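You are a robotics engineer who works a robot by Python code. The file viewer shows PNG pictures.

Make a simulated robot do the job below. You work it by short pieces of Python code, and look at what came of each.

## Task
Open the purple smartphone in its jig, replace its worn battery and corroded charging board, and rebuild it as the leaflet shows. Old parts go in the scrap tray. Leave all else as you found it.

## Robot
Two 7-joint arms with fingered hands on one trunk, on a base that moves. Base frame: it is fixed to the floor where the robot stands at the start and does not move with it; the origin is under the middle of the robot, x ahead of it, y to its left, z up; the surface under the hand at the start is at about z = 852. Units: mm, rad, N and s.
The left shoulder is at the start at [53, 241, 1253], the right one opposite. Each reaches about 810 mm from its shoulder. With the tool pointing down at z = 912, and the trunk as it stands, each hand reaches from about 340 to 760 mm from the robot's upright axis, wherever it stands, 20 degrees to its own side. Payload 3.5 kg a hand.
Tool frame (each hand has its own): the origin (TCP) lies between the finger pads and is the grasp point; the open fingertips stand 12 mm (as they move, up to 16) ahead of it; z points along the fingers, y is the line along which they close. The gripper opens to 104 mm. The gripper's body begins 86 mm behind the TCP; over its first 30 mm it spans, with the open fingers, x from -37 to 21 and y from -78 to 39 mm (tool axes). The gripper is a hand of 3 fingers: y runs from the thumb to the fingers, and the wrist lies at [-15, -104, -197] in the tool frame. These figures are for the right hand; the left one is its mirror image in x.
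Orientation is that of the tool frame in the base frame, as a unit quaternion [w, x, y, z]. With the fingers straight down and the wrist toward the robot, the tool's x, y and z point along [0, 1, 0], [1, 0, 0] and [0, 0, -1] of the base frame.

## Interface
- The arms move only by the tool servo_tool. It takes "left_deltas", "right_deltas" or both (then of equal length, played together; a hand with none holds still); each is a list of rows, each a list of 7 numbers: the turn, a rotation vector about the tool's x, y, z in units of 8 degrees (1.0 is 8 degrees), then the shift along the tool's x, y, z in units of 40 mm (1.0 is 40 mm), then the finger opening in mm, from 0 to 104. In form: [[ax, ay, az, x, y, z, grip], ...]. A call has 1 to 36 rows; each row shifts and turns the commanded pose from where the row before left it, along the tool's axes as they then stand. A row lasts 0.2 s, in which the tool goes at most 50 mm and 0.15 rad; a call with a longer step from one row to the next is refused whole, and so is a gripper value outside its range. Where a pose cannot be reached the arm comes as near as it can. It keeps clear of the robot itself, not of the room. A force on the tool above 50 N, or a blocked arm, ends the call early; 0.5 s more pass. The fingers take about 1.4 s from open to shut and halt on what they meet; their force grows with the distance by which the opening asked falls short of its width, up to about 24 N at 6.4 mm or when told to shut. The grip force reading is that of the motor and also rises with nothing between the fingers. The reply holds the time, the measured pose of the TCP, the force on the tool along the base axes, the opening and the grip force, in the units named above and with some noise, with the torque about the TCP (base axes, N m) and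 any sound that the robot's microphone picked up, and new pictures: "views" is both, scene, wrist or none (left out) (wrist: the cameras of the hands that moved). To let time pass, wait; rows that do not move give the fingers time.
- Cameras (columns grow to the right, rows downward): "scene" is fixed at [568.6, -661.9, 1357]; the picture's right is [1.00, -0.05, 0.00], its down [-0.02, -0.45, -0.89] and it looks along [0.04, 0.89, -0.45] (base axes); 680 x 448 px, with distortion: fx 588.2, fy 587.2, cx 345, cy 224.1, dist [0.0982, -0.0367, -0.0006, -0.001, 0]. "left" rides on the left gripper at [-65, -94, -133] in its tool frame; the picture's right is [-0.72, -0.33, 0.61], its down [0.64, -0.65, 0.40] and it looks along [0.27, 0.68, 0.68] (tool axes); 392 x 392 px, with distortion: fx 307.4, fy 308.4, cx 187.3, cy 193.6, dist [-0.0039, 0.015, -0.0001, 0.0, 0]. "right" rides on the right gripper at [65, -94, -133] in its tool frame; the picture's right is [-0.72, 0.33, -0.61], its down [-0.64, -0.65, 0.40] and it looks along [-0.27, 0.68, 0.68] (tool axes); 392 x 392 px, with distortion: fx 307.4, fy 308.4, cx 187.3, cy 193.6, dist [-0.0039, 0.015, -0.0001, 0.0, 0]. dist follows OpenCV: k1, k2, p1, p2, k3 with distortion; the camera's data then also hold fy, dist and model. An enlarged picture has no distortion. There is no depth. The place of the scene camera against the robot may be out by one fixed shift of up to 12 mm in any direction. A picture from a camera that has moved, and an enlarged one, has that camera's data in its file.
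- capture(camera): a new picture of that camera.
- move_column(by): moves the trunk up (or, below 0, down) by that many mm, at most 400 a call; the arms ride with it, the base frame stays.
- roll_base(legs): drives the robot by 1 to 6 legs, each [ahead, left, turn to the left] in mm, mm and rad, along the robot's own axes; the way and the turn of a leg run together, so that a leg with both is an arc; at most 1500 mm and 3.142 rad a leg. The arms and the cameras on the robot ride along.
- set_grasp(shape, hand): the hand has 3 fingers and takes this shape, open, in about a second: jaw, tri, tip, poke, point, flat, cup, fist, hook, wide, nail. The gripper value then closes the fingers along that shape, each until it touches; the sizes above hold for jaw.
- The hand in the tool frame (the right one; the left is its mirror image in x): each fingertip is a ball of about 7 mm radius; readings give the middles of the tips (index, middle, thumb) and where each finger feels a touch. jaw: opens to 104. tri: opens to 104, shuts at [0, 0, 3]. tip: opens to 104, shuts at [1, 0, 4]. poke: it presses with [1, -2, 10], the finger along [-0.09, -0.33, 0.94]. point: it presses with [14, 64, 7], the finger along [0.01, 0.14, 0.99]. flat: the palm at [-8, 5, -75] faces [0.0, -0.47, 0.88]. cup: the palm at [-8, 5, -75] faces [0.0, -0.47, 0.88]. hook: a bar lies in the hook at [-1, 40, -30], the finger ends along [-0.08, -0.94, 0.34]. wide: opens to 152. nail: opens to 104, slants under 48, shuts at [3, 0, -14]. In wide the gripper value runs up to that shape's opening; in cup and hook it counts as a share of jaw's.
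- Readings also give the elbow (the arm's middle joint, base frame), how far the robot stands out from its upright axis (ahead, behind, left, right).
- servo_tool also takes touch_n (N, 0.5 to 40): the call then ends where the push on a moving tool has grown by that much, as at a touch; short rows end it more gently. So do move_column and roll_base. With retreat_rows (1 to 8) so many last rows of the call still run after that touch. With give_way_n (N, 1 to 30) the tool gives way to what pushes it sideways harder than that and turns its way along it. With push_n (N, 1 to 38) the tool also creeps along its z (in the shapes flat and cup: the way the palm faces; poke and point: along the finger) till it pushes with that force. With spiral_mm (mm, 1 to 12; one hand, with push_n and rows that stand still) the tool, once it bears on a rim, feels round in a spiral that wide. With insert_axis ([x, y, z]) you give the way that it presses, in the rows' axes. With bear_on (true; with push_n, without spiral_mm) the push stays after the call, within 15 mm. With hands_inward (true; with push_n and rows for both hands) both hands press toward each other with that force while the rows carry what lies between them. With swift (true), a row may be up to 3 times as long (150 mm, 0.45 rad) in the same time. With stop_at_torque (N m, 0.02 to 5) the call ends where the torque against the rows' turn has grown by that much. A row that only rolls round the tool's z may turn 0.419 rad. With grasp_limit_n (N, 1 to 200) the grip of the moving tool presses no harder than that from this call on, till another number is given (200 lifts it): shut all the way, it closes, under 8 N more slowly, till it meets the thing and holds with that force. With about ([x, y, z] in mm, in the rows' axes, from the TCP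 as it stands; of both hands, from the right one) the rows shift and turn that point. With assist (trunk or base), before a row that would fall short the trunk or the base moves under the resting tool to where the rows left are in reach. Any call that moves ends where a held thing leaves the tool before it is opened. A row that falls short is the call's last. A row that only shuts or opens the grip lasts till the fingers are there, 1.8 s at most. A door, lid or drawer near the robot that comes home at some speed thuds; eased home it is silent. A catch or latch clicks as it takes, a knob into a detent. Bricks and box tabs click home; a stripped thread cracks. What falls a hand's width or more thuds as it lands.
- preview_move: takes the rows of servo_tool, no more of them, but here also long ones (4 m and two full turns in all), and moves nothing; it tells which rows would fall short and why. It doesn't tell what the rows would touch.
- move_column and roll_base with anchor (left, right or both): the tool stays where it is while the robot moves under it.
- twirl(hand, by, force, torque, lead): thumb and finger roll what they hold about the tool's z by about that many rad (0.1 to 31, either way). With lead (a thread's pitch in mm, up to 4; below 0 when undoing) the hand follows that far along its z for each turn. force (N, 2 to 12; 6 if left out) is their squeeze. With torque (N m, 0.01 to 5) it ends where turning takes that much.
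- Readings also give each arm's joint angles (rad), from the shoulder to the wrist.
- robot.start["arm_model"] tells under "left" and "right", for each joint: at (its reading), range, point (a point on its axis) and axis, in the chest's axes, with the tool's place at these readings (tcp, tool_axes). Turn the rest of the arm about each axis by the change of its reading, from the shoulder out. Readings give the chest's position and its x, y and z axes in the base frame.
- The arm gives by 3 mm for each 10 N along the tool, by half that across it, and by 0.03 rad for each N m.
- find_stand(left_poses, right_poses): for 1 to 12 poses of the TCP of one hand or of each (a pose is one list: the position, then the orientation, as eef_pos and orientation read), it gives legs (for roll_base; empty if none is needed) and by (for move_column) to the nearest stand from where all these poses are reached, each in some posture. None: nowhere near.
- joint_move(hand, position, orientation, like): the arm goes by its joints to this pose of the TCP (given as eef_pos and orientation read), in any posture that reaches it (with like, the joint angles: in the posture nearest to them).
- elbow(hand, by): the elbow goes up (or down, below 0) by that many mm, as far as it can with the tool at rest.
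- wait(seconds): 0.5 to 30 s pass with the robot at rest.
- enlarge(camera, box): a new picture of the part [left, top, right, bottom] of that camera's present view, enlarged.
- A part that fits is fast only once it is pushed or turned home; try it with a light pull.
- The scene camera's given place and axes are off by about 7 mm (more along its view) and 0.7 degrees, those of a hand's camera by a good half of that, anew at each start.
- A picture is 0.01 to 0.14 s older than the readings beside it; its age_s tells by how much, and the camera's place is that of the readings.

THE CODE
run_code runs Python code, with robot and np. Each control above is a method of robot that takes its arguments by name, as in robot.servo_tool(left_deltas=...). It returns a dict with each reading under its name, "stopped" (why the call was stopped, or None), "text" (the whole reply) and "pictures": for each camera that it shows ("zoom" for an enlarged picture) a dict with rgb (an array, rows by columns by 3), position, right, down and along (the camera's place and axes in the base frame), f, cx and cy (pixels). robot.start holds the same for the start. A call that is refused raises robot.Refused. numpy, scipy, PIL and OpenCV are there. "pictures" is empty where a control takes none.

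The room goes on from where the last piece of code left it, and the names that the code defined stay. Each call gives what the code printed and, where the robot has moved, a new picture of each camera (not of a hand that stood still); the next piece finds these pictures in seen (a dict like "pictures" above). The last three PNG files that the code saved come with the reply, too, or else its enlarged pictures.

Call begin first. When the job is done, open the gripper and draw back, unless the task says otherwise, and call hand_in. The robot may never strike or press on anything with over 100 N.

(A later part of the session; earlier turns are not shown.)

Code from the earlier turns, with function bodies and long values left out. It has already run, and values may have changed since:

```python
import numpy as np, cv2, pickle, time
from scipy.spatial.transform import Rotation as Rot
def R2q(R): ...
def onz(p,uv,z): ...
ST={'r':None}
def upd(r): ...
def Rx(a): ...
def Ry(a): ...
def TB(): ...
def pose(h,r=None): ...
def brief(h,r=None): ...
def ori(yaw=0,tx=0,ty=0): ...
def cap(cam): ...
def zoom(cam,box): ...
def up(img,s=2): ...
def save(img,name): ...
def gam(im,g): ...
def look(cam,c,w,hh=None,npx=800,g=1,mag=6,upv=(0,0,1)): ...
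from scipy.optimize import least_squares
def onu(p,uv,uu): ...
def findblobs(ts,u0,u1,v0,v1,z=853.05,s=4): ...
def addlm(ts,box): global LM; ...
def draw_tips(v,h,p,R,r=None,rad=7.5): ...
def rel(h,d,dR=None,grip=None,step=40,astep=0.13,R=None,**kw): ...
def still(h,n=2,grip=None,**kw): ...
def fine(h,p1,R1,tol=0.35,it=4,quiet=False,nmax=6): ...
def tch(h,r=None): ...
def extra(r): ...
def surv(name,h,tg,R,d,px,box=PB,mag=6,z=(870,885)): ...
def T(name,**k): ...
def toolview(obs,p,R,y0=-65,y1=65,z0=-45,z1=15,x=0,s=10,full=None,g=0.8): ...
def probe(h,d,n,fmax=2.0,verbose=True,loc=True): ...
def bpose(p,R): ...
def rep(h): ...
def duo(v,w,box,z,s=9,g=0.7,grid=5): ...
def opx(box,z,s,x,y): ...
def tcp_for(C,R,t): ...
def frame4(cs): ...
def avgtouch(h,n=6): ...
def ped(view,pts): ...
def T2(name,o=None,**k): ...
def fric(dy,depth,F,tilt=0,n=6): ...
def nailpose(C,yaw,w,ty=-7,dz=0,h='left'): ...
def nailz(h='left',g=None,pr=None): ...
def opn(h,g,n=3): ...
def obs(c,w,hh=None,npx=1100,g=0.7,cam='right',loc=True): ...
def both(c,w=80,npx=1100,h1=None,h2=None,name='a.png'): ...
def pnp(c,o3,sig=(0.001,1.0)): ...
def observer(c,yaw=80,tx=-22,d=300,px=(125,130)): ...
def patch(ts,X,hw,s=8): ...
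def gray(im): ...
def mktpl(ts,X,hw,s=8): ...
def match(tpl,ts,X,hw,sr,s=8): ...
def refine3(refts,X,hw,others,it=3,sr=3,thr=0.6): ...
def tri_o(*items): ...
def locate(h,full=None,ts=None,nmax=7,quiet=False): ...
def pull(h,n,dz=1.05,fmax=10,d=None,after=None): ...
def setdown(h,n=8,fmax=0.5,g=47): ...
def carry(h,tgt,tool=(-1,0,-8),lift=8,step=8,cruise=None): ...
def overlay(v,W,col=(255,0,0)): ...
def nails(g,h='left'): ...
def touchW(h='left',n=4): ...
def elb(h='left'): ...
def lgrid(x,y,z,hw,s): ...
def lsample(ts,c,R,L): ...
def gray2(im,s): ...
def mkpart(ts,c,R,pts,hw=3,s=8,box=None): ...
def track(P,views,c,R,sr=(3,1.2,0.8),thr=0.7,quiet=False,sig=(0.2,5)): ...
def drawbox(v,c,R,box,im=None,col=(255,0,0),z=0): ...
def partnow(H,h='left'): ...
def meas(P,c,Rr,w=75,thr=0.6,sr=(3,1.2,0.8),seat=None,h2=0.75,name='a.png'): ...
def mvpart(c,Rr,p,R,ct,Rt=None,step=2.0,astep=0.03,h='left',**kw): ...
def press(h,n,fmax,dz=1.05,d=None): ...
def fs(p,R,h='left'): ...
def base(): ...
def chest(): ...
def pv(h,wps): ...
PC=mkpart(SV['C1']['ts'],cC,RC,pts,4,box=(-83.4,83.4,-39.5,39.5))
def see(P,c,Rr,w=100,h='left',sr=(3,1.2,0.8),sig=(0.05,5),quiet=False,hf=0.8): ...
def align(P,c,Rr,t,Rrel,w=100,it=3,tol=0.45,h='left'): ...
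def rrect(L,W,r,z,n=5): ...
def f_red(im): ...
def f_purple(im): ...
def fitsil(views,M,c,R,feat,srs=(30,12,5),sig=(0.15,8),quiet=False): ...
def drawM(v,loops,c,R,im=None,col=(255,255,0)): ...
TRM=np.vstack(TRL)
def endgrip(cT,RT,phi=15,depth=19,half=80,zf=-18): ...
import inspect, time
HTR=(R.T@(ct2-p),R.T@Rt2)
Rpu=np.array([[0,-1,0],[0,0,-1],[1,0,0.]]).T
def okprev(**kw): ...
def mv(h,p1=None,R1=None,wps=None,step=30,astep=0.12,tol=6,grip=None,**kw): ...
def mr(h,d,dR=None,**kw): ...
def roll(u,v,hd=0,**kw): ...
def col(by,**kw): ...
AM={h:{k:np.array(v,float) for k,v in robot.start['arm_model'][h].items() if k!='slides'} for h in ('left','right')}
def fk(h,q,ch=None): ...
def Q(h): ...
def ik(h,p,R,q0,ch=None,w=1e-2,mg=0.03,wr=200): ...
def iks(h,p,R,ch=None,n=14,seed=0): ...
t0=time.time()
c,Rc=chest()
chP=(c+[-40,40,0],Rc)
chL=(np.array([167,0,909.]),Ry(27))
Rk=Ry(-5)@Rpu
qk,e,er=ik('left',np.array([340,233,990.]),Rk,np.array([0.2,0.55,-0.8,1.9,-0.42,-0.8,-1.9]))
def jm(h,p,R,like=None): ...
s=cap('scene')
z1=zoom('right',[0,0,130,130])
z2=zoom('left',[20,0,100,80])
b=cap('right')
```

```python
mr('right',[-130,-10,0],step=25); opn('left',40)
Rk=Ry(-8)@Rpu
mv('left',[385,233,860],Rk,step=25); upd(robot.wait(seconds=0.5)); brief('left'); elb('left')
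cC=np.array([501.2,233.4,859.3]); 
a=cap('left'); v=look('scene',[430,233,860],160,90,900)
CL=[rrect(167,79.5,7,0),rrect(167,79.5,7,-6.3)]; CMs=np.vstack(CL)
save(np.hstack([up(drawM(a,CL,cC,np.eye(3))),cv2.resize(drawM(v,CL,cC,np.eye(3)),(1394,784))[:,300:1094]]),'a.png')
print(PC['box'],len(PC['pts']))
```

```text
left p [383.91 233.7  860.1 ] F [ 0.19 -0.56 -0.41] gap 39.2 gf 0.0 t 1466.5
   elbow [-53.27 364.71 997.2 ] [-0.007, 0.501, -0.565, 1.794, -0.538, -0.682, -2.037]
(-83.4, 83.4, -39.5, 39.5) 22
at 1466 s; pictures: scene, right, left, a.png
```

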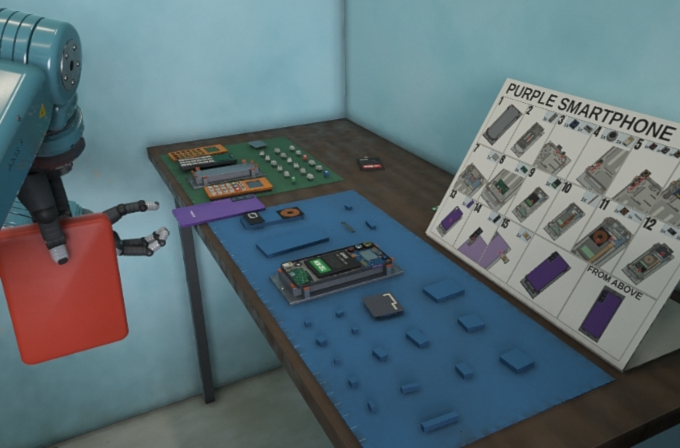

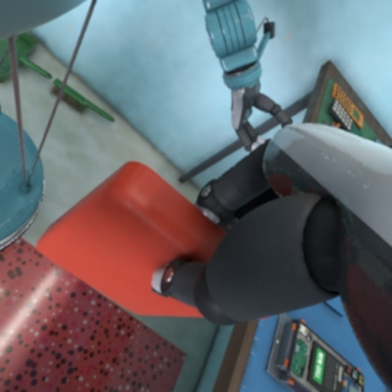

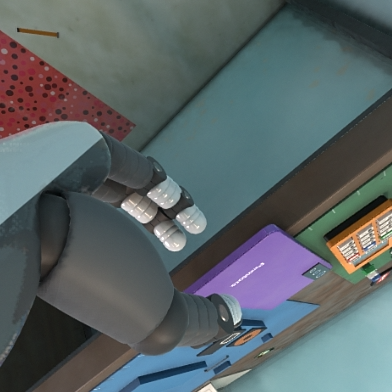

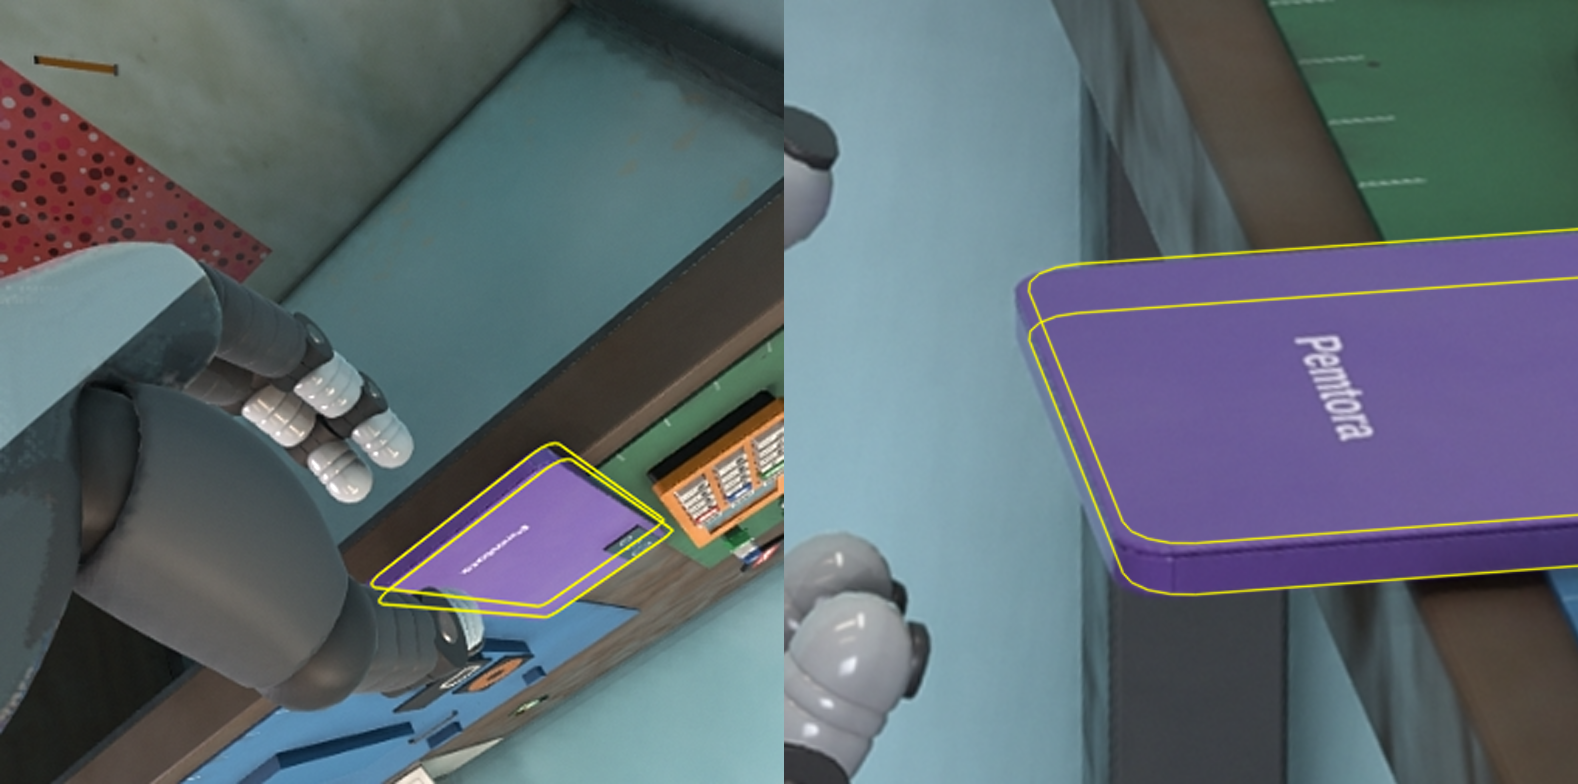

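```python
mv('left',[427,232.5,858.6],Rk,step=8,touch_n=2); brief('left')
for g in (22,12):
    still('left',2,grip=g); print(g,ST['r']['left_finger_gap'],ST['r'].get('left_touch'))
v1=look('scene',[440,233,860],130,80,780)
r=still('left',4,grip=0,grasp_limit_n=10); brief('left'); print(ST['r'].get('left_touch'),ST['r']['left_fingertips'])
v=look('scene',[490,233,860],230,120,780); a=cap('left')
im=np.vstack([v1['rgb'],drawM(v,CL,cC,np.eye(3))])[:784]
save(np.hstack([up(drawM(a,CL,cC,np.eye(3))),im]),'a.png')
```

```text
left p [427.31 232.83 859.9 ] F [0.04 0.09 0.2 ] gap 39.2 gf 0.1 t 1468.7
22 19.6 None
12 10.5 None
left p [427.09 232.82 859.6 ] F [-0.05  0.02  0.14] gap 0.0 gf 9.3 t 1472.7
[[-6.2, -0.3, 4.3], [12.4, 0.7, 4.5], [0.3, -1.1, 2.5]] [[-6.4, 5.5, 4.5], [11.2, 6.6, 3.4], [0.1, -6.7, 2.4]]
at 1473 s; pictures: scene, left, a.png
```

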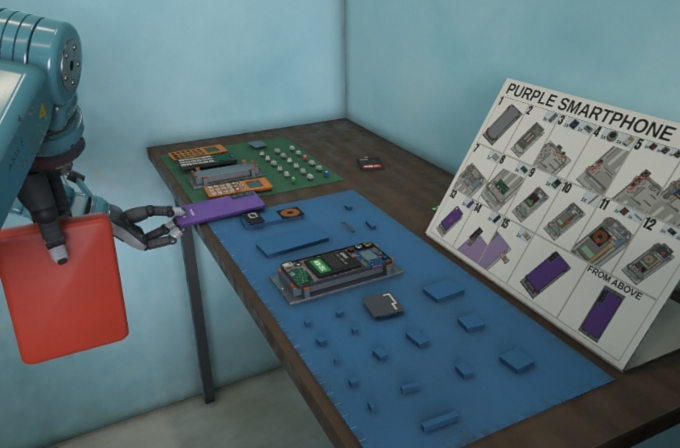

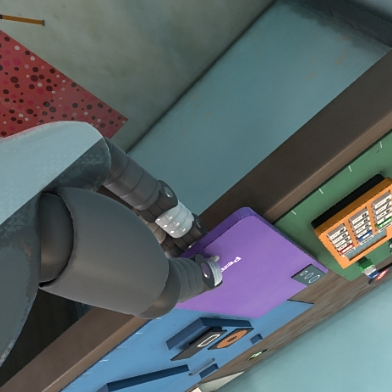

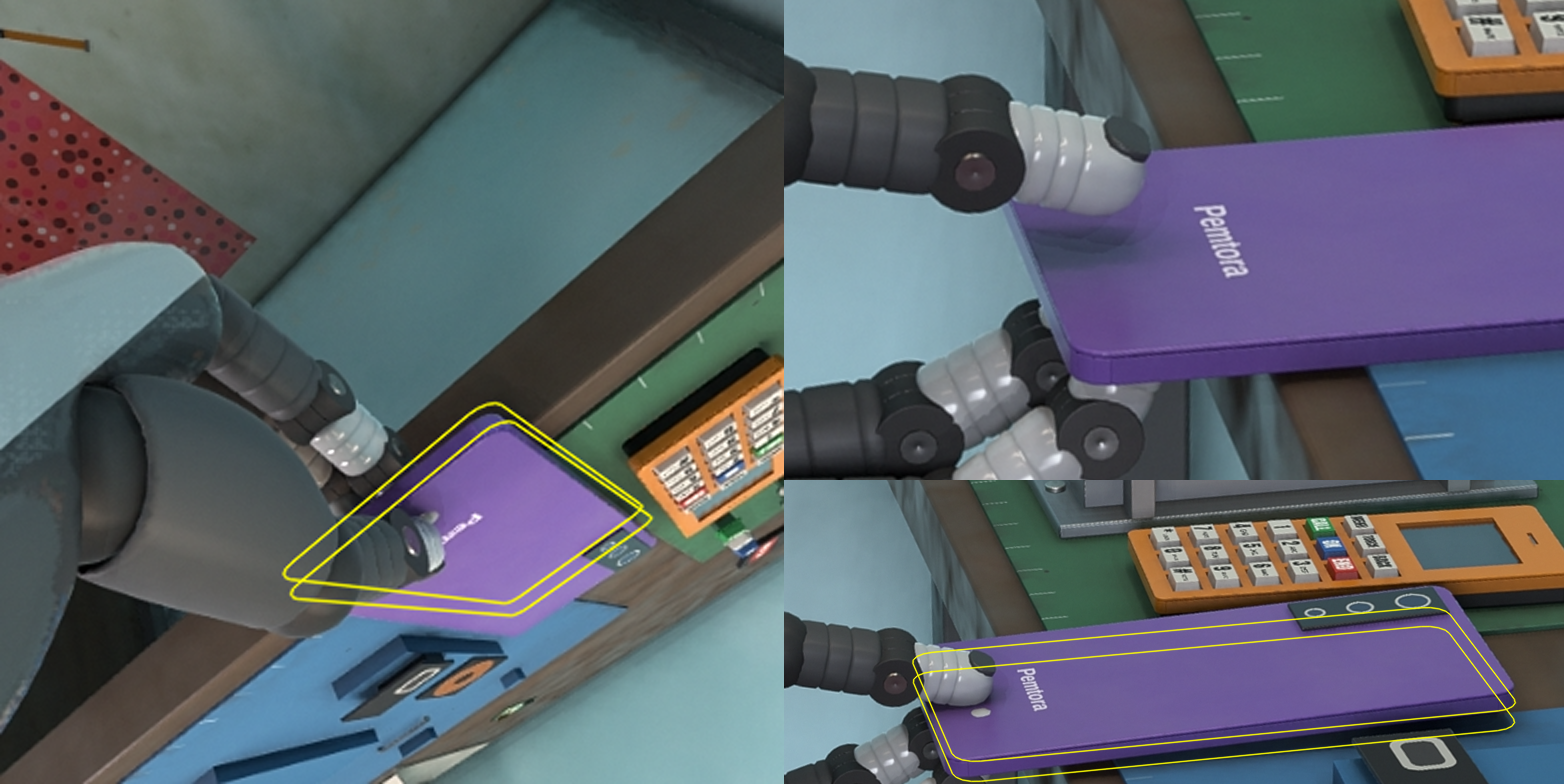

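```python
still('left',3,grip=0,grasp_limit_n=18); brief('left')
mr('left',[0,0,25],step=6); upd(robot.wait(seconds=1)); brief('left'); print(ST['r'].get('left_touch'),ST['r']['left_fingertips'])
p,R=pose('left'); c0=p+R@np.array([0,0,74.]); R0=Ry(-5)
v=look('scene',c0,260,140,780); a=cap('left')
cC2,RC2,n=fitsil([a,v],CMs,c0,R0,f_purple,sig=(0.15,8))
HC=(R.T@(cC2-p),R.T@RC2); print(HC)
save(np.hstack([up(drawM(a,CL,cC2,RC2)),np.vstack([drawM(v,CL,cC2,RC2),v['rgb']])[:784]]),'a.png')
```

```text
left p [427.13 232.91 859.7 ] F [-0.1   0.05  0.25] gap 0.0 gf 18.2 t 1473.4
left p [428.36 231.03 883.6 ] F [-0.03 -0.01 -0.26] gap 0.0 gf 18.2 t 1475.7
[[-5.0, 0.0, 3.9], [11.2, 0.0, 3.5], [-0.2, -1.1, 2.2]] [[-4.9, 4.7, 3.9], [11.1, 5.3, 3.2], [0.1, -6.7, 2.4]]
fitsil n [25 75] res 0.11 dc [-2.86 -0.81 -2.15] drot [0.34 0.95 0.28]
(array([ 0.81,  1.73, 70.87]), array([[-0.01, -1.  ,  0.01],
       [ 0.07, -0.01, -1.  ],
       [ 1.  , -0.01,  0.07]]))
at 1476 s; pictures: scene, left, a.png
```

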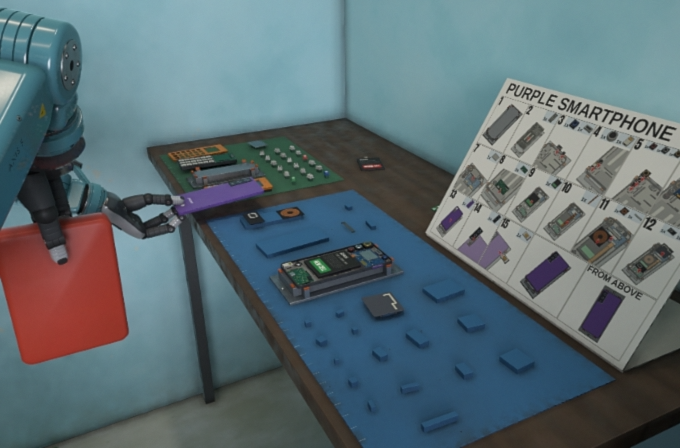

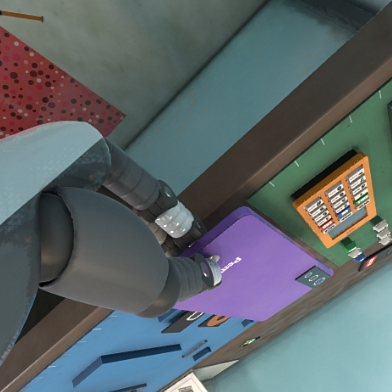

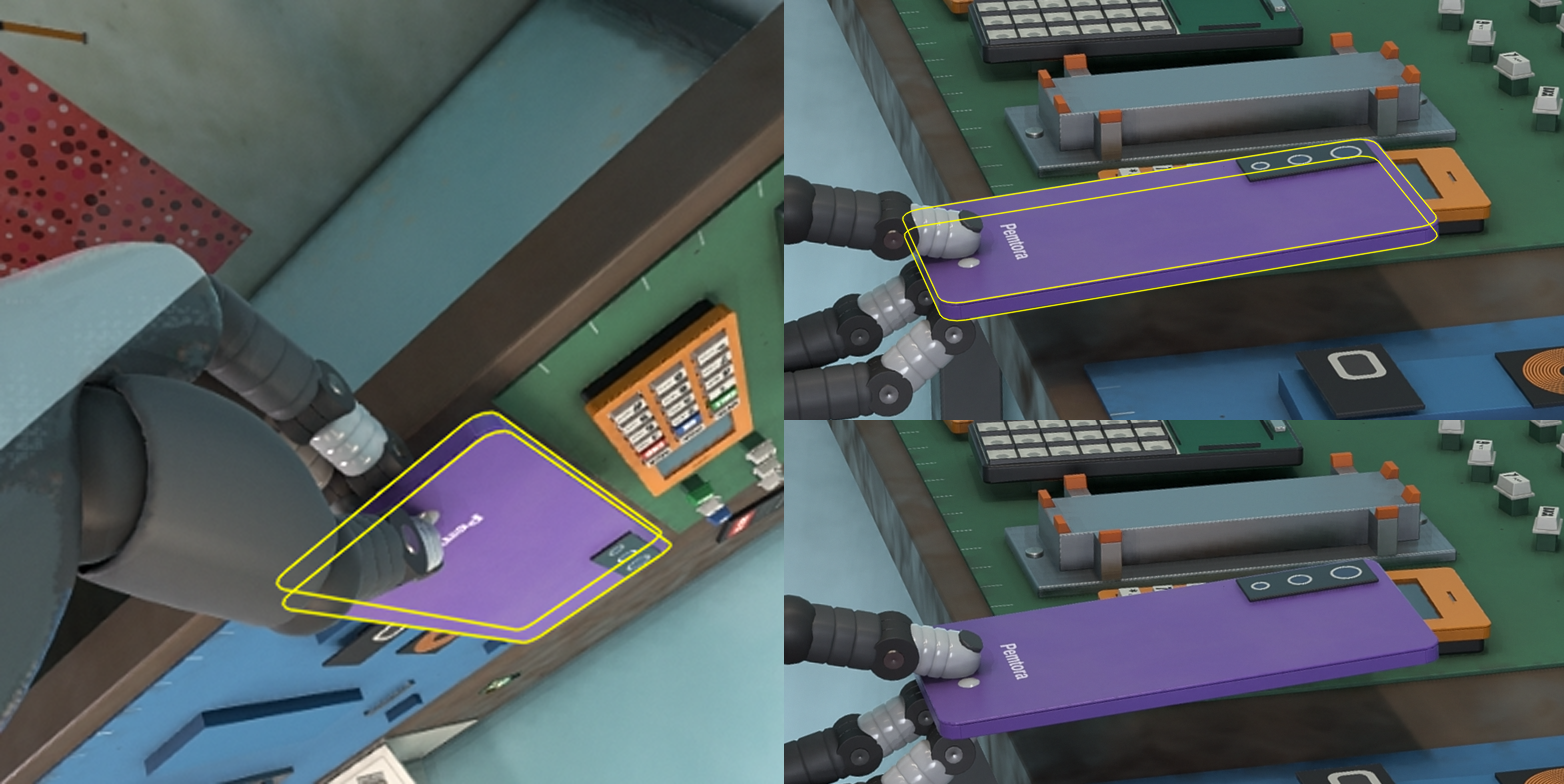

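```python
mr('left',[0,0,30],step=10)
roll(-340,-6); brief('left'); brief('right')
p,R=pose('left'); R1=Rx(-90)@Ry(10)@Rpu; print(R1)
b=base()[0]
wps=[(b+[540,250,930],Rx(-45)@Ry(5)@Rpu),(b+[540,250,930],Ry(20)@Rx(-90)@Rpu),(b+[520,250,900],Ry(30)@Rx(-135)@Rpu),(b+[500,250,860],ori(0,35))]
print(ori(0,35)[:,2])
q=Q('left')
for w in wps:
    q,e,er=ik('left',w[0],w[1],q); print(q,round(e,1),round(er,1),fk('left',q)[2][3])
s=cap('scene'); save(up(s['rgb']),'a.png')
```

```text
base (array([-342.27,   -4.91,    0.  ]), np.float64(-0.11388526596617865)) None
left p [193.4  233.31 913.9 ] F [-0.21 -0.46 -0.1 ] gap 0.0 gf 18.0 t 1478.8
right p [  -7.96 -195.62 1042.3 ] F [-1.   -0.75 -0.3 ] gap 0.0 gf 24.0 t 1478.8
[[ 0.   -0.17  0.98]
 [-0.   -0.98 -0.17]
 [ 1.   -0.   -0.  ]]
[-0.57  0.   -0.82]
[ 0.27  0.87 -0.6   1.84  0.76 -0.4  -2.15] 0.0 0.0 [-229.72  456.06 1073.12]
[ 0.33  0.95 -0.71  1.74  2.07 -0.13 -2.56] 0.0 0.0 [-222.18  469.44 1091.86]
[-0.04  0.47 -0.16  1.67  2.29 -0.26 -2.52] 0.0 0.0 [-296.27  368.17  999.05]
[ 0.74 -0.1   0.05  1.1   2.83  1.74 -2.97] 20.9 16.3 [ -84.31  207.74 1051.34]
at 1479 s; pictures: scene, right, left, a.png
```

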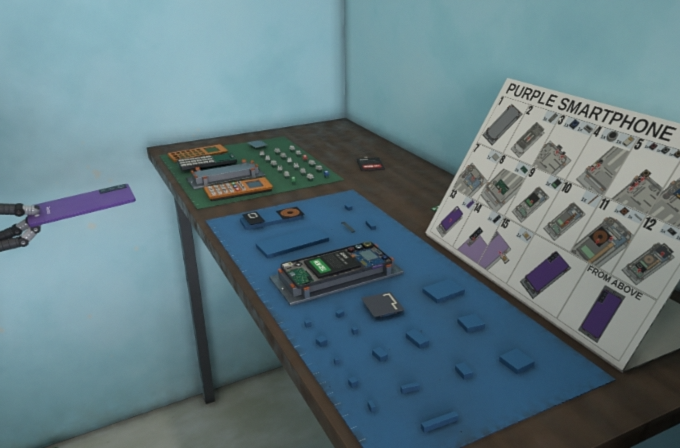

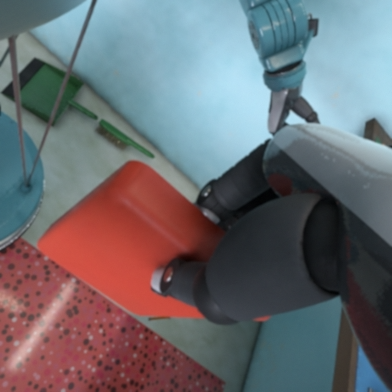

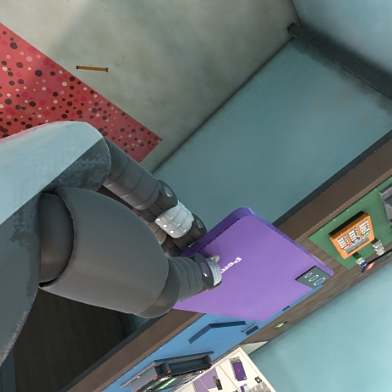

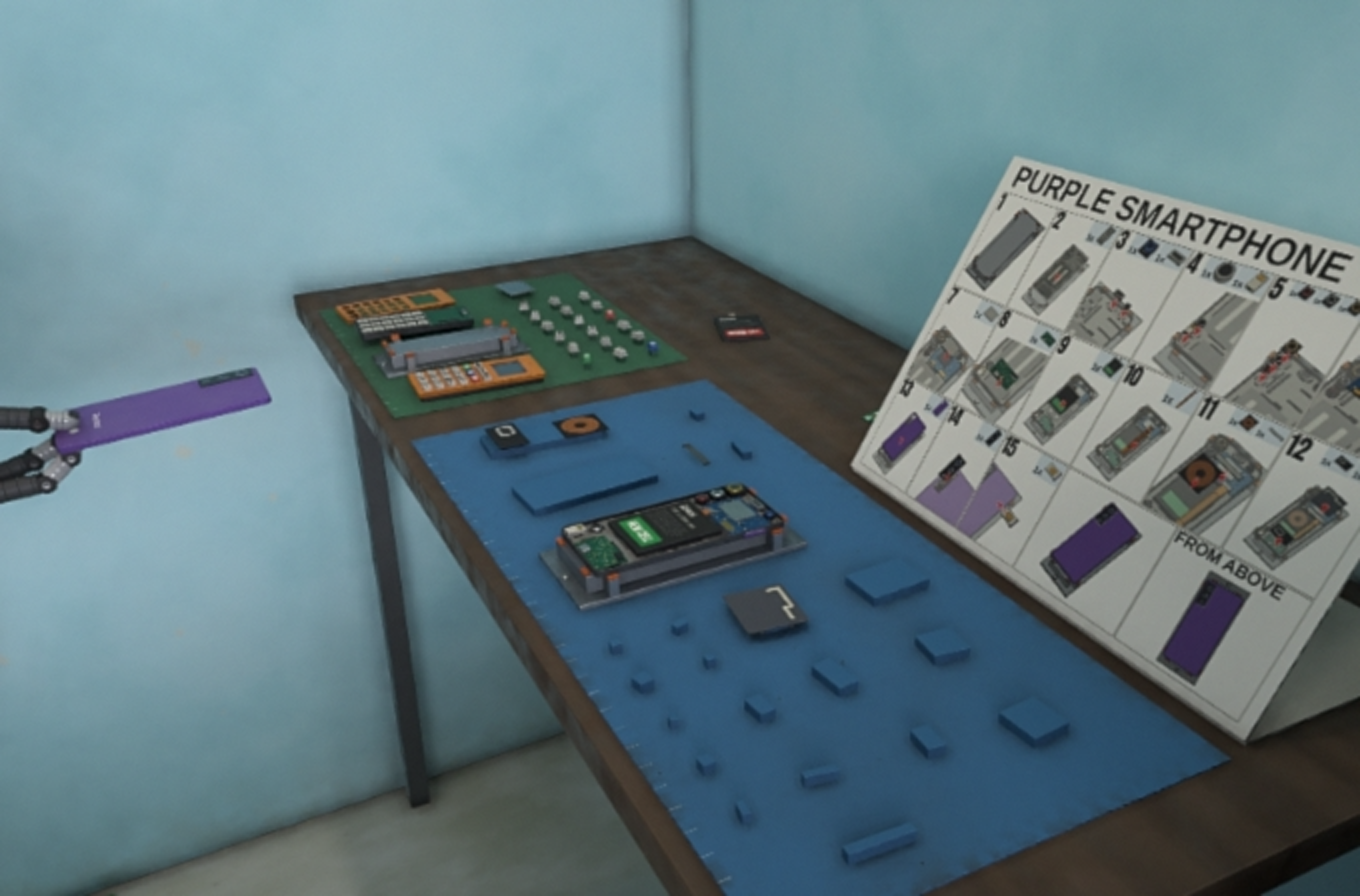

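```python
def covpts(p,R): return (CMs@HC[1].T+HC[0])@R.T+p
def traypts(p,R): return (TRM@HTR[1].T+HTR[0])@R.T+p
b=base()[0]; pt=b+[470,260,900]; Rt=ori(0,-20)
qk,e,er=ik('left',pt,Rt,np.array([0.1,0.5,-0.4,1.8,0.3,-0.8,0.3])); print(qk,e,er)
q0=Q('left')
for t in np.linspace(0,1,7):
    p,R,P,_=fk('left',q0+(qk-q0)*t); X=covpts(p,R); print(np.round(p),X.min(0).round(),X.max(0).round())
jm('left',pt,Rt,qk); print(ST['r'].get('left_touch'))
p,R=pose('left'); a=cap('left'); bb=cap('right')
save(np.hstack([up(drawM(a,CL,p+R@HC[0],R@HC[1])),up(drawM(bb,CL,p+R@HC[0],R@HC[1]))]),'a.png')
```

```text
[-0.01  0.57 -0.27  2.1   0.   -0.93  0.62] 7.64923389133046e-05 6.605289262625985e-06
[193. 234. 915.] [180. 193. 911.] [347. 273. 929.]
[183. 259. 911.] [162. 220. 890.] [341. 336. 931.]
[170. 275. 902.] [143. 248. 841.] [318. 369. 936.]
[155. 280. 892.] [127. 270. 792.] [284. 369. 931.]
[142. 277. 887.] [117. 251. 756.] [247. 371. 923.]
[132. 267. 889.] [115. 230. 743.] [214. 343. 916.]
[128. 255. 900.] [119. 216. 758.] [194. 296. 913.]
left p [126.26 254.48 900.1 ] F [-0.36  0.16 -1.1 ] gap 0.0 gf 18.3 t 1482.9
   elbow [-288.91  382.22 1007.4 ] [-0.019, 0.545, -0.253, 2.103, 0.012, -0.935, 0.59]
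[[-5.2, 1.0, 2.4], [11.7, 1.4, 3.5], [0.1, -0.8, 2.8]]
at 1483 s; pictures: scene, left, a.png
```

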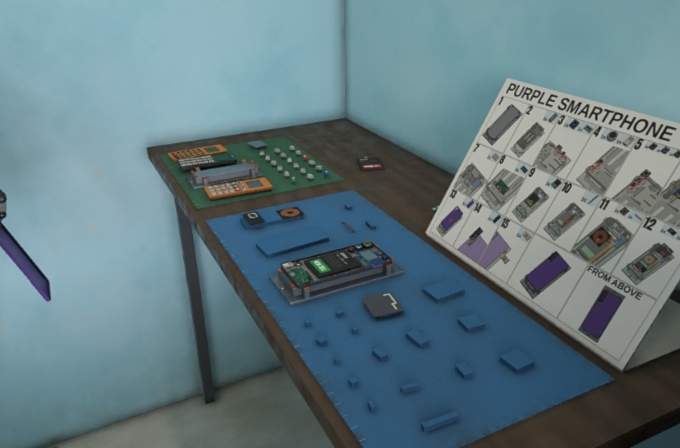

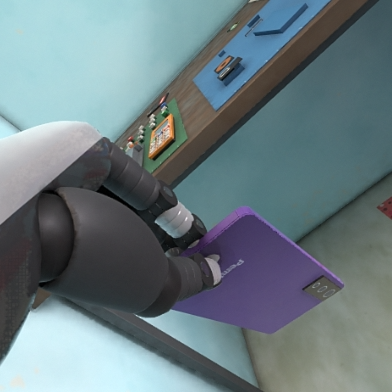

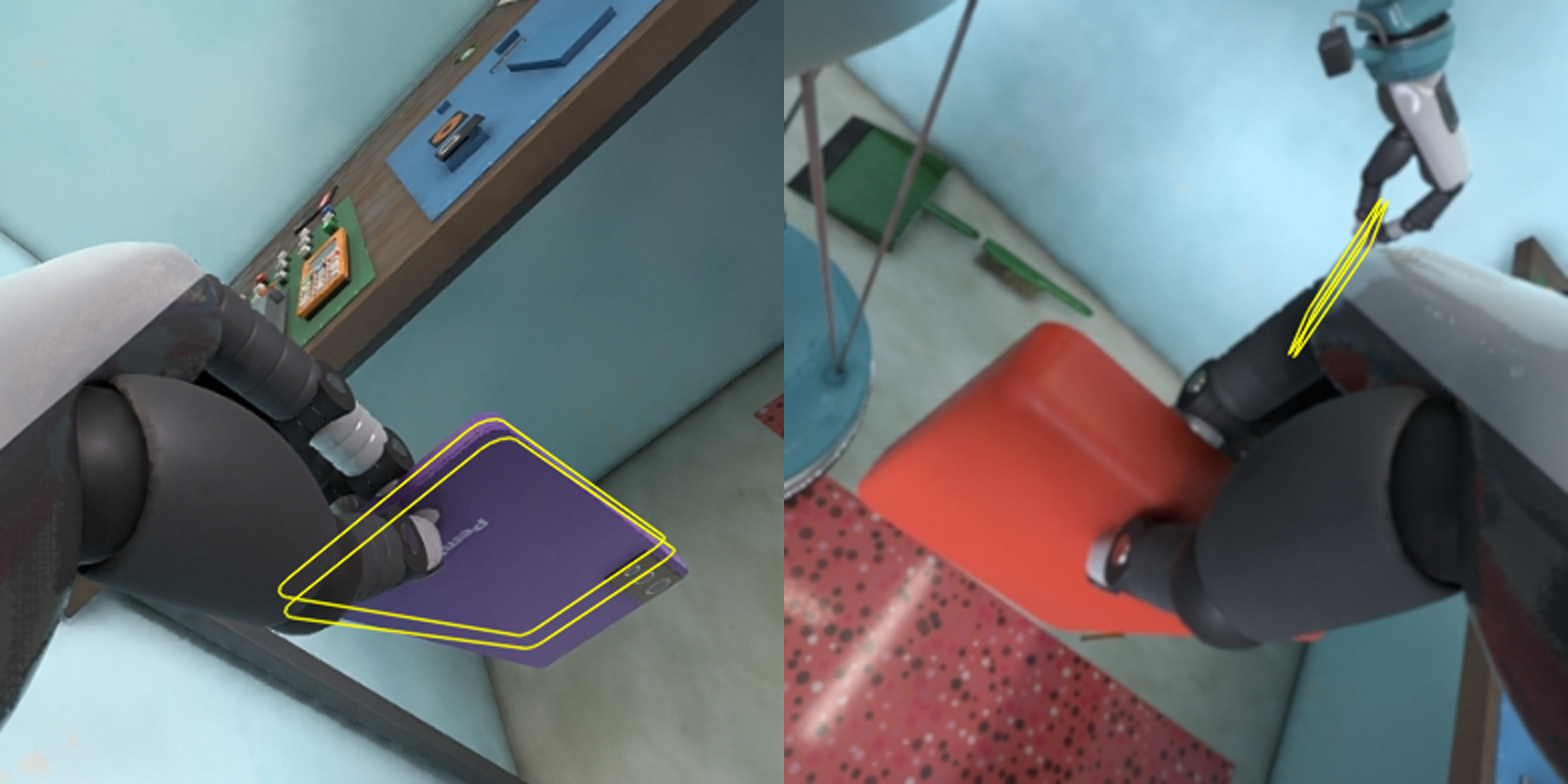

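```python
def updHC(views,**k):
    global HC
    p,R=pose('left'); c,Rr,n=fitsil(views,CMs,p+R@HC[0],R@HC[1],f_purple,**k); HC=(R.T@(c-p),R.T@Rr); print('cover tip(tool)',HC[0]+HC[1]@[83.5,0,0],'tilt',np.degrees(Rot.from_matrix(HC[1]@np.array([[0,-1,0],[0,0,-1],[1,0,0.]]).T).as_rotvec())); return c,Rr
def updHT(views,**k):
    global HTR
    p,R=pose('right'); c,Rr,n=fitsil(views,TRM,p+R@HTR[0],R@HTR[1],f_red,**k); HTR=(R.T@(c-p),R.T@Rr); print('tray tip(tool)',HTR[0]+HTR[1]@[80,0,0],'tilt',np.degrees(Rot.from_matrix(HTR[1]@np.array([[0,1,0],[0,0,1],[1,0,0.]]).T).as_rotvec())); return c,Rr
updHC([a],sig=(0.1,1))
b=base()[0]
mv('right',b+[420,-300,820],ori(90,8),step=25); elb('right')
r=col(-200); brief('left'); brief('right')
r=col(r['trunk travel left (down, up)'][0]); brief('left'); brief('right'); elb('left'); elb('right'); print(chest()[0]-base()[0],chest()[1],r['stands out'])
a=cap('left'); bb=cap('right'); s=cap('scene')
save(np.hstack([up(a['rgb']),up(bb['rgb'])]),'a.png')
```

```text
fitsil n [27] res 0.19 dc [-0.05  0.81 -3.86] drot [ 0.29  4.92 -0.82]
cover tip(tool) [  1.08  -1.02 157.97] tilt [ 0.95 -0.39  1.24]
   elbow [-173.21 -444.09 1074.5 ] [0.513, 0.782, -0.613, 1.447, 1.37, -1.326, -1.332]
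chest [-246.76   -5.11 1074.4 ] None [-166.0, 588.0]
left p [128.47 255.01 701.8 ] F [-0.44 -0.24 -0.5 ] gap 0.0 gf 17.9 t 1489.1
right p [  78.51 -304.56  619.2 ] F [-0.21 -0.23 -1.  ] gap 0.0 gf 23.9 t 1489.1
chest [-169.55   -5.26  906.8 ] None [0.0, 754.0]
left p [127.46 254.71 535.5 ] F [ 0.33 -0.48 -0.2 ] gap 0.0 gf 18.0 t 1491.7
right p [  78.8  -305.13  454.3 ] F [-0.34 -0.51 -2.1 ] gap 0.0 gf 24.6 t 1491.7
   elbow [-309.61  319.25  654.9 ] [-0.188, 0.281, 0.035, 2.482, 0.007, -0.812, 0.274]
   elbow [-146.21 -509.1   744.8 ] [0.372, 1.093, -0.41, 1.997, 1.372, -1.087, -1.161]
[173.26  -0.37 906.8 ] [[ 0.88 -0.    0.47]
 [ 0.    1.    0.  ]
 [-0.47  0.    0.88]] [503.0, 240.0, 384.0, 579.0]
at 1492 s; pictures: scene, right, left, a.png
```

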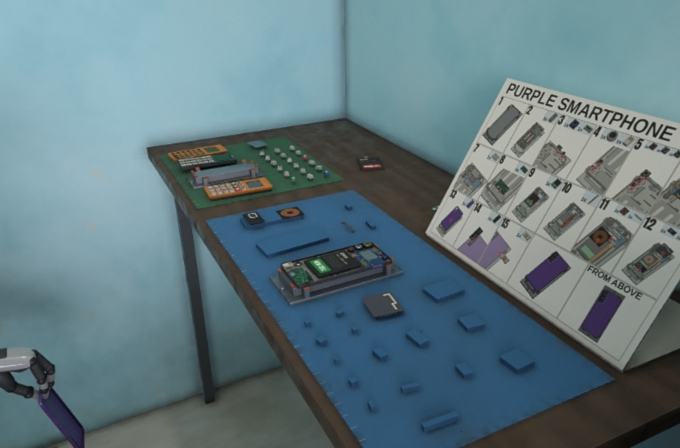

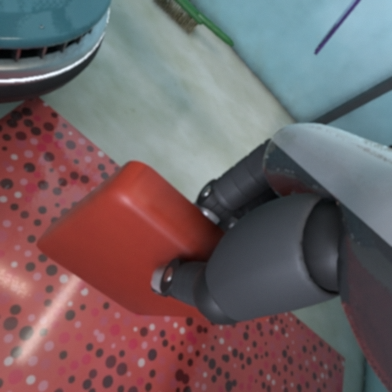

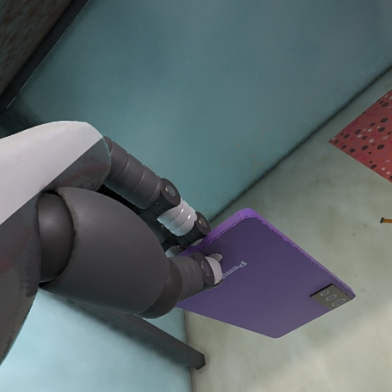

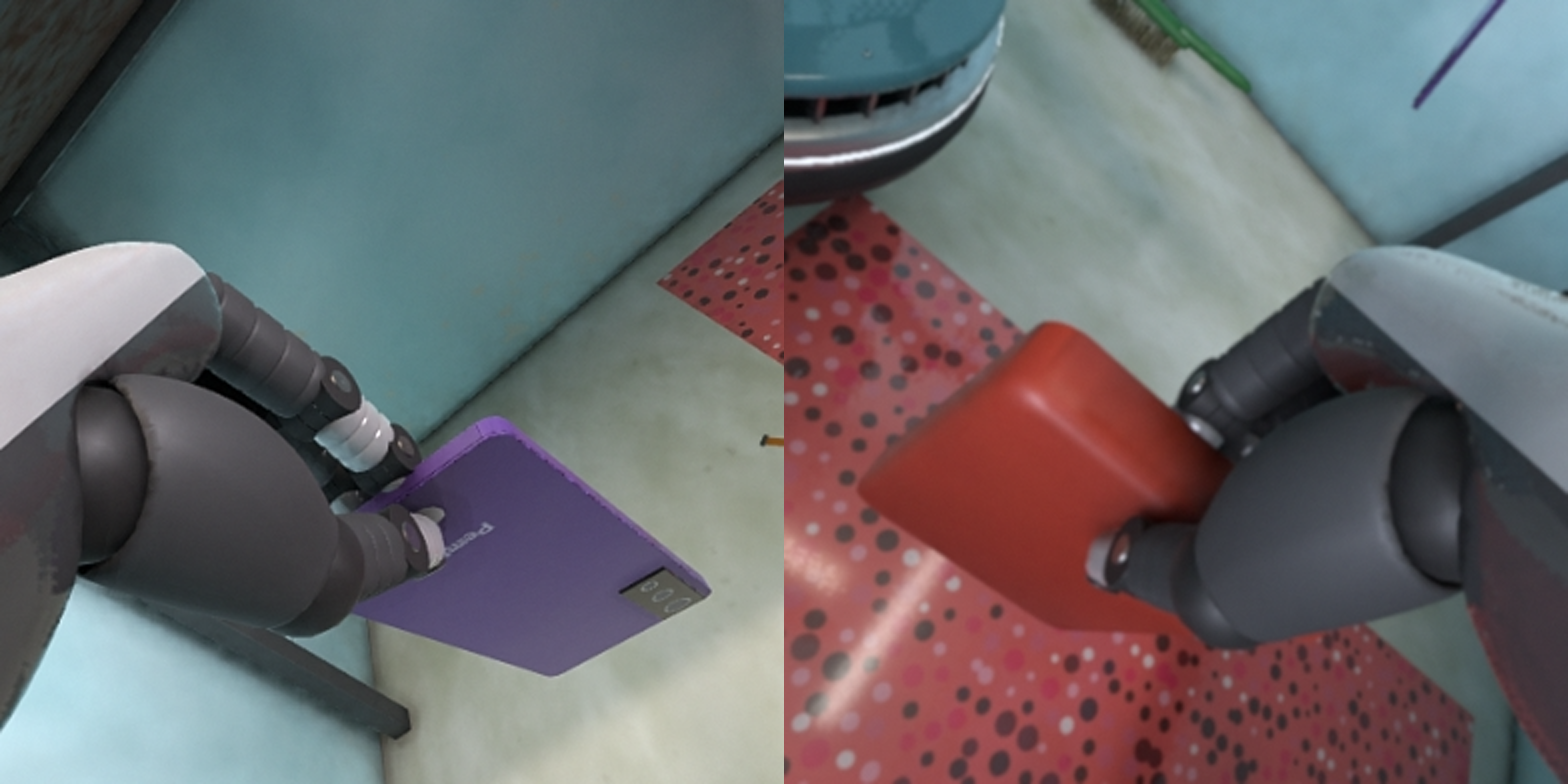

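```python
def covmeas(other=True,quiet=False):
    global HC
    p,R=pose('left'); c,Rr=p+R@HC[0],R@HC[1]; a=cap('left'); vs=[a]
    if other:
        bb=cap('right'); vs.append(bb)
    c,Rr,n=fitsil(vs,CMs,c,Rr,f_purple,sig=(0.15,4),quiet=quiet)
    HC=(R.T@(c-p),R.T@Rr); print('cover near end',HC[0]-HC[1]@[83.5,0,0],'tip',HC[0]+HC[1]@[83.5,0,0],'tilt',np.degrees(Rot.from_matrix(HC[1]@np.array([[0,-1,0],[0,0,-1],[1,0,0.]]).T).as_rotvec()),'t',ST['r']['time_s'])
    return c,Rr,vs
c,Rr,vs=covmeas(False); z1=zoom('left',[170,190,300,320])
upd(robot.wait(seconds=6)); c,Rr,vs=covmeas(False); z2=zoom('left',[170,190,300,320]); print(ST['r'].get('left_touch'),ST['r']['left_fingertips'],ST['r']['left_finger_force'])
save(np.hstack([up(gam(z1['rgb'],.7)),up(gam(drawM(z2,CL,c,Rr),.7))]),'a.png')
```

```text
fitsil n [27] res 0.07 dc [-6.01 -1.71  0.2 ] drot [ 0.95  3.01 -3.55]
cover near end [  0.72   0.6  -11.06] tip [ -0.89 -11.   155.53] tilt [ 3.95 -0.72  4.91] t 1491.7
fitsil n [28] res 0.14 dc [ 1.28 -0.99 -0.27] drot [ 0.09 -1.14  2.44]
cover near end [ -1.41   0.06 -10.48] tip [ -0.75  -8.23 156.32] tilt [2.85 0.16 2.61] t 1497.7
[[-7.5, 0.6, 3.2], [10.1, 0.6, 3.5], [-2.1, -1.1, 3.5]] [[-7.0, 3.8, 4.7], [10.0, 5.3, 2.8], [-0.8, -5.9, 2.6]] 18.2
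at 1498 s; pictures: scene, a.png
```

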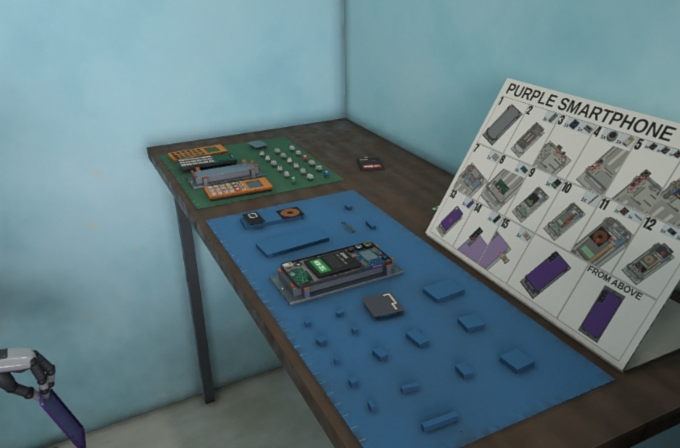

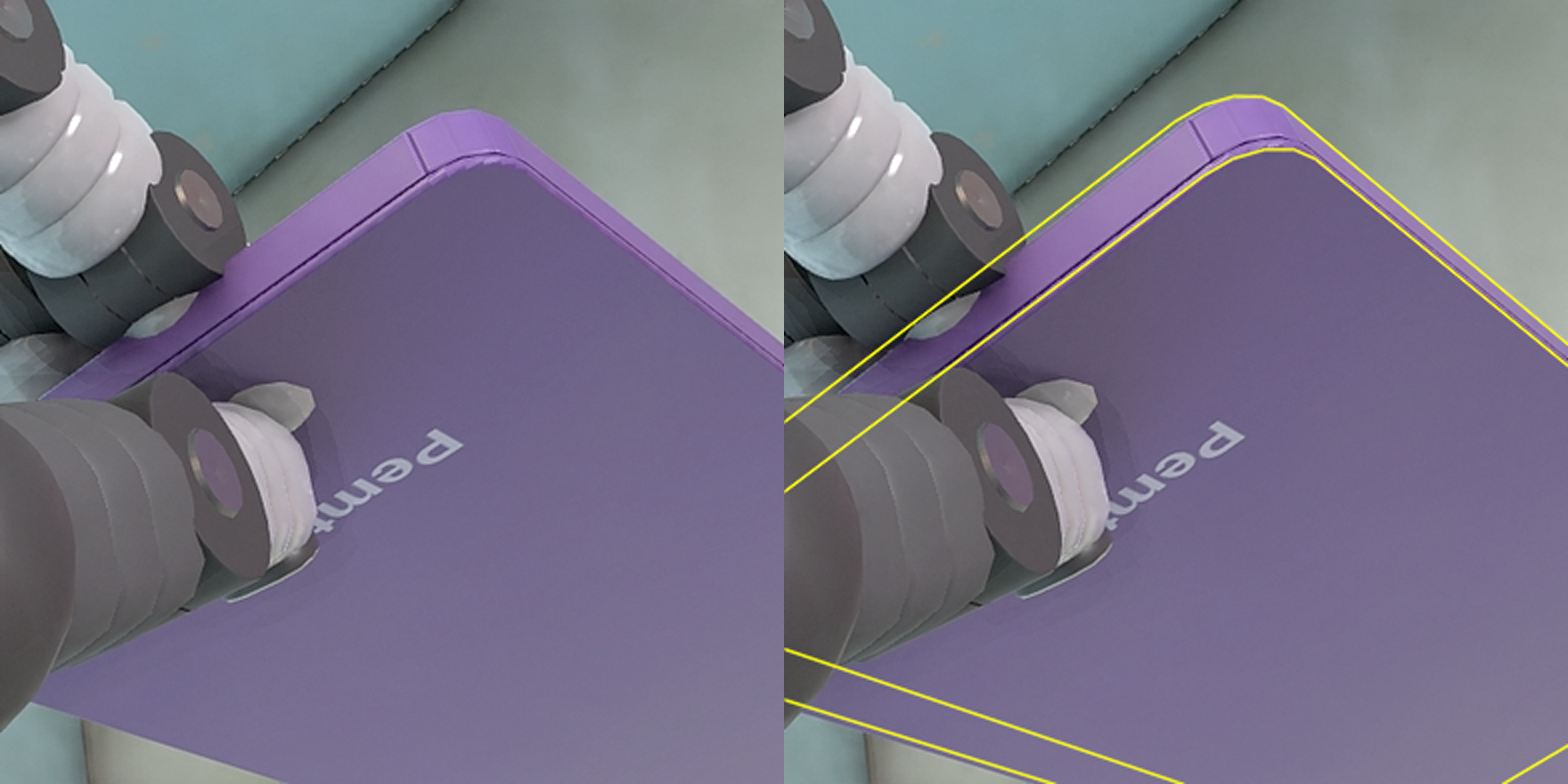

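```python
def jit(n=6,dt=0.5,h='left',box=(290,265,368,343),feat=f_purple):
    out=[];ims=[]
    for i in range(n):
        upd(robot.wait(seconds=dt)); z=zoom(h,list(box)); m=feat(z['rgb'])>0.5; out.append(m.sum()/25.); ims.append(z['rgb'])
    print(np.round(out,1)); return ims
ims=jit(); ims2=jit(4,h='right',box=(25,150,150,275),feat=lambda im:(cv2.GaussianBlur(im,(0,0),2).astype(float)[...,1]<75)*1.0)
save(np.vstack([np.hstack(ims[:4]),np.hstack(ims2)]),'a.png')
```

```text
[1929.8 1930.  1930.  1929.8 1930.  1930.2]
[4422.4 4716.6 5190.6 4439.8]
at 1503 s; pictures: scene, a.png
```

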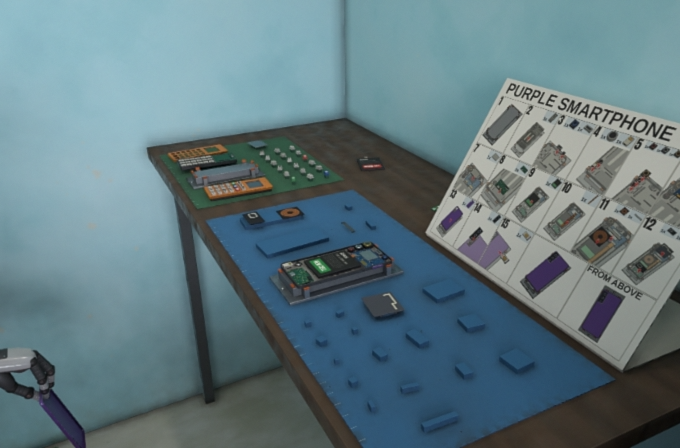

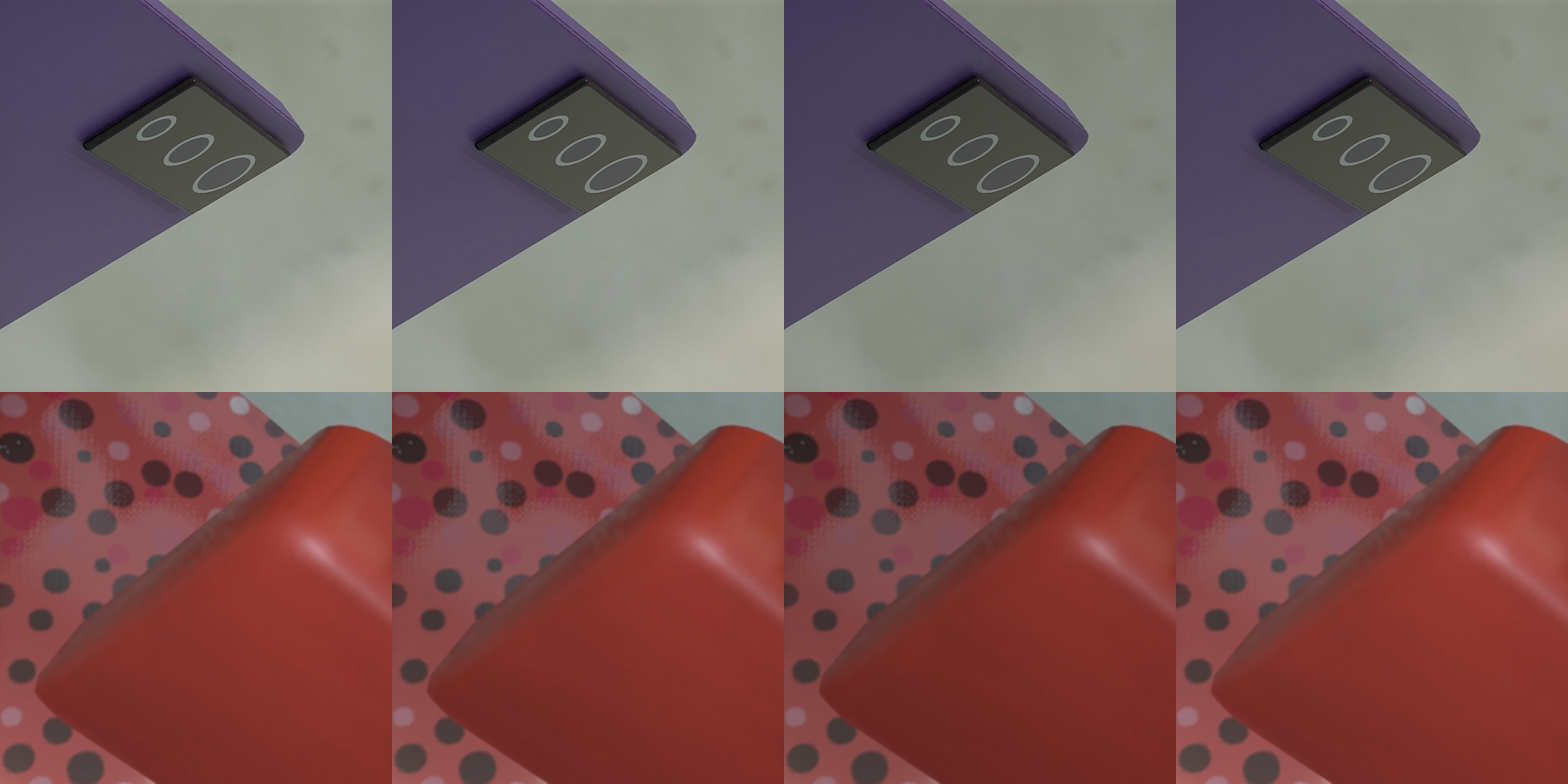

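```python
b=base()[0]
mv('right',b+[320,-260,300],ori(90,8),step=25); elb('right')
mv('left',wps=[(b+[470,255,400],ori(0,-12)),(b+[450,235,230],ori(0,-6))],step=25); elb('left'); print(ST['r']['stands out'],chest()[0]-base()[0])
roll(-150,-190); brief('left'); brief('right'); elb('right')
c,Rr,vs=covmeas(False); a=vs[0]; bb=cap('right')
save(np.hstack([up(drawM(a,CL,c,Rr)),up(bb['rgb'])]),'a.png')
```

```text
elbow [-196.73 -456.28  682.4 ] [0.187, 0.829, -0.609, 1.717, 1.107, -0.77, -1.337]
   elbow [-223.28  258.01  606.1 ] [0.166, 0.08, -0.089, 1.264, -0.202, -0.188, 0.312]
[492.0, 240.0, 312.0, 529.0] [173.17  -0.33 907.1 ]
base (array([-145.44, -191.13,    0.  ]), np.float64(0.058002072573067665)) None
left p [301.69  42.82 229.2 ] F [-0.03  0.67  0.7 ] gap 0.0 gf 18.1 t 1509.9
right p [ 169.02 -448.48  300.9 ] F [-0.26 -0.32  0.1 ] gap 0.0 gf 24.1 t 1509.9
   elbow [  -3.12 -642.58  683.3 ] [0.187, 0.829, -0.609, 1.716, 1.107, -0.77, -1.337]
fitsil n [27] res 0.12 dc [-1.5  -1.07 -0.36] drot [-1.55 -0.33  2.06]
cover near end [ -0.4   -1.99 -10.28] tip [ -3.9   -9.24 156.53] tilt [ 2.48 -1.21  0.44] t 1509.9
at 1510 s; pictures: scene, right, left, a.png
```

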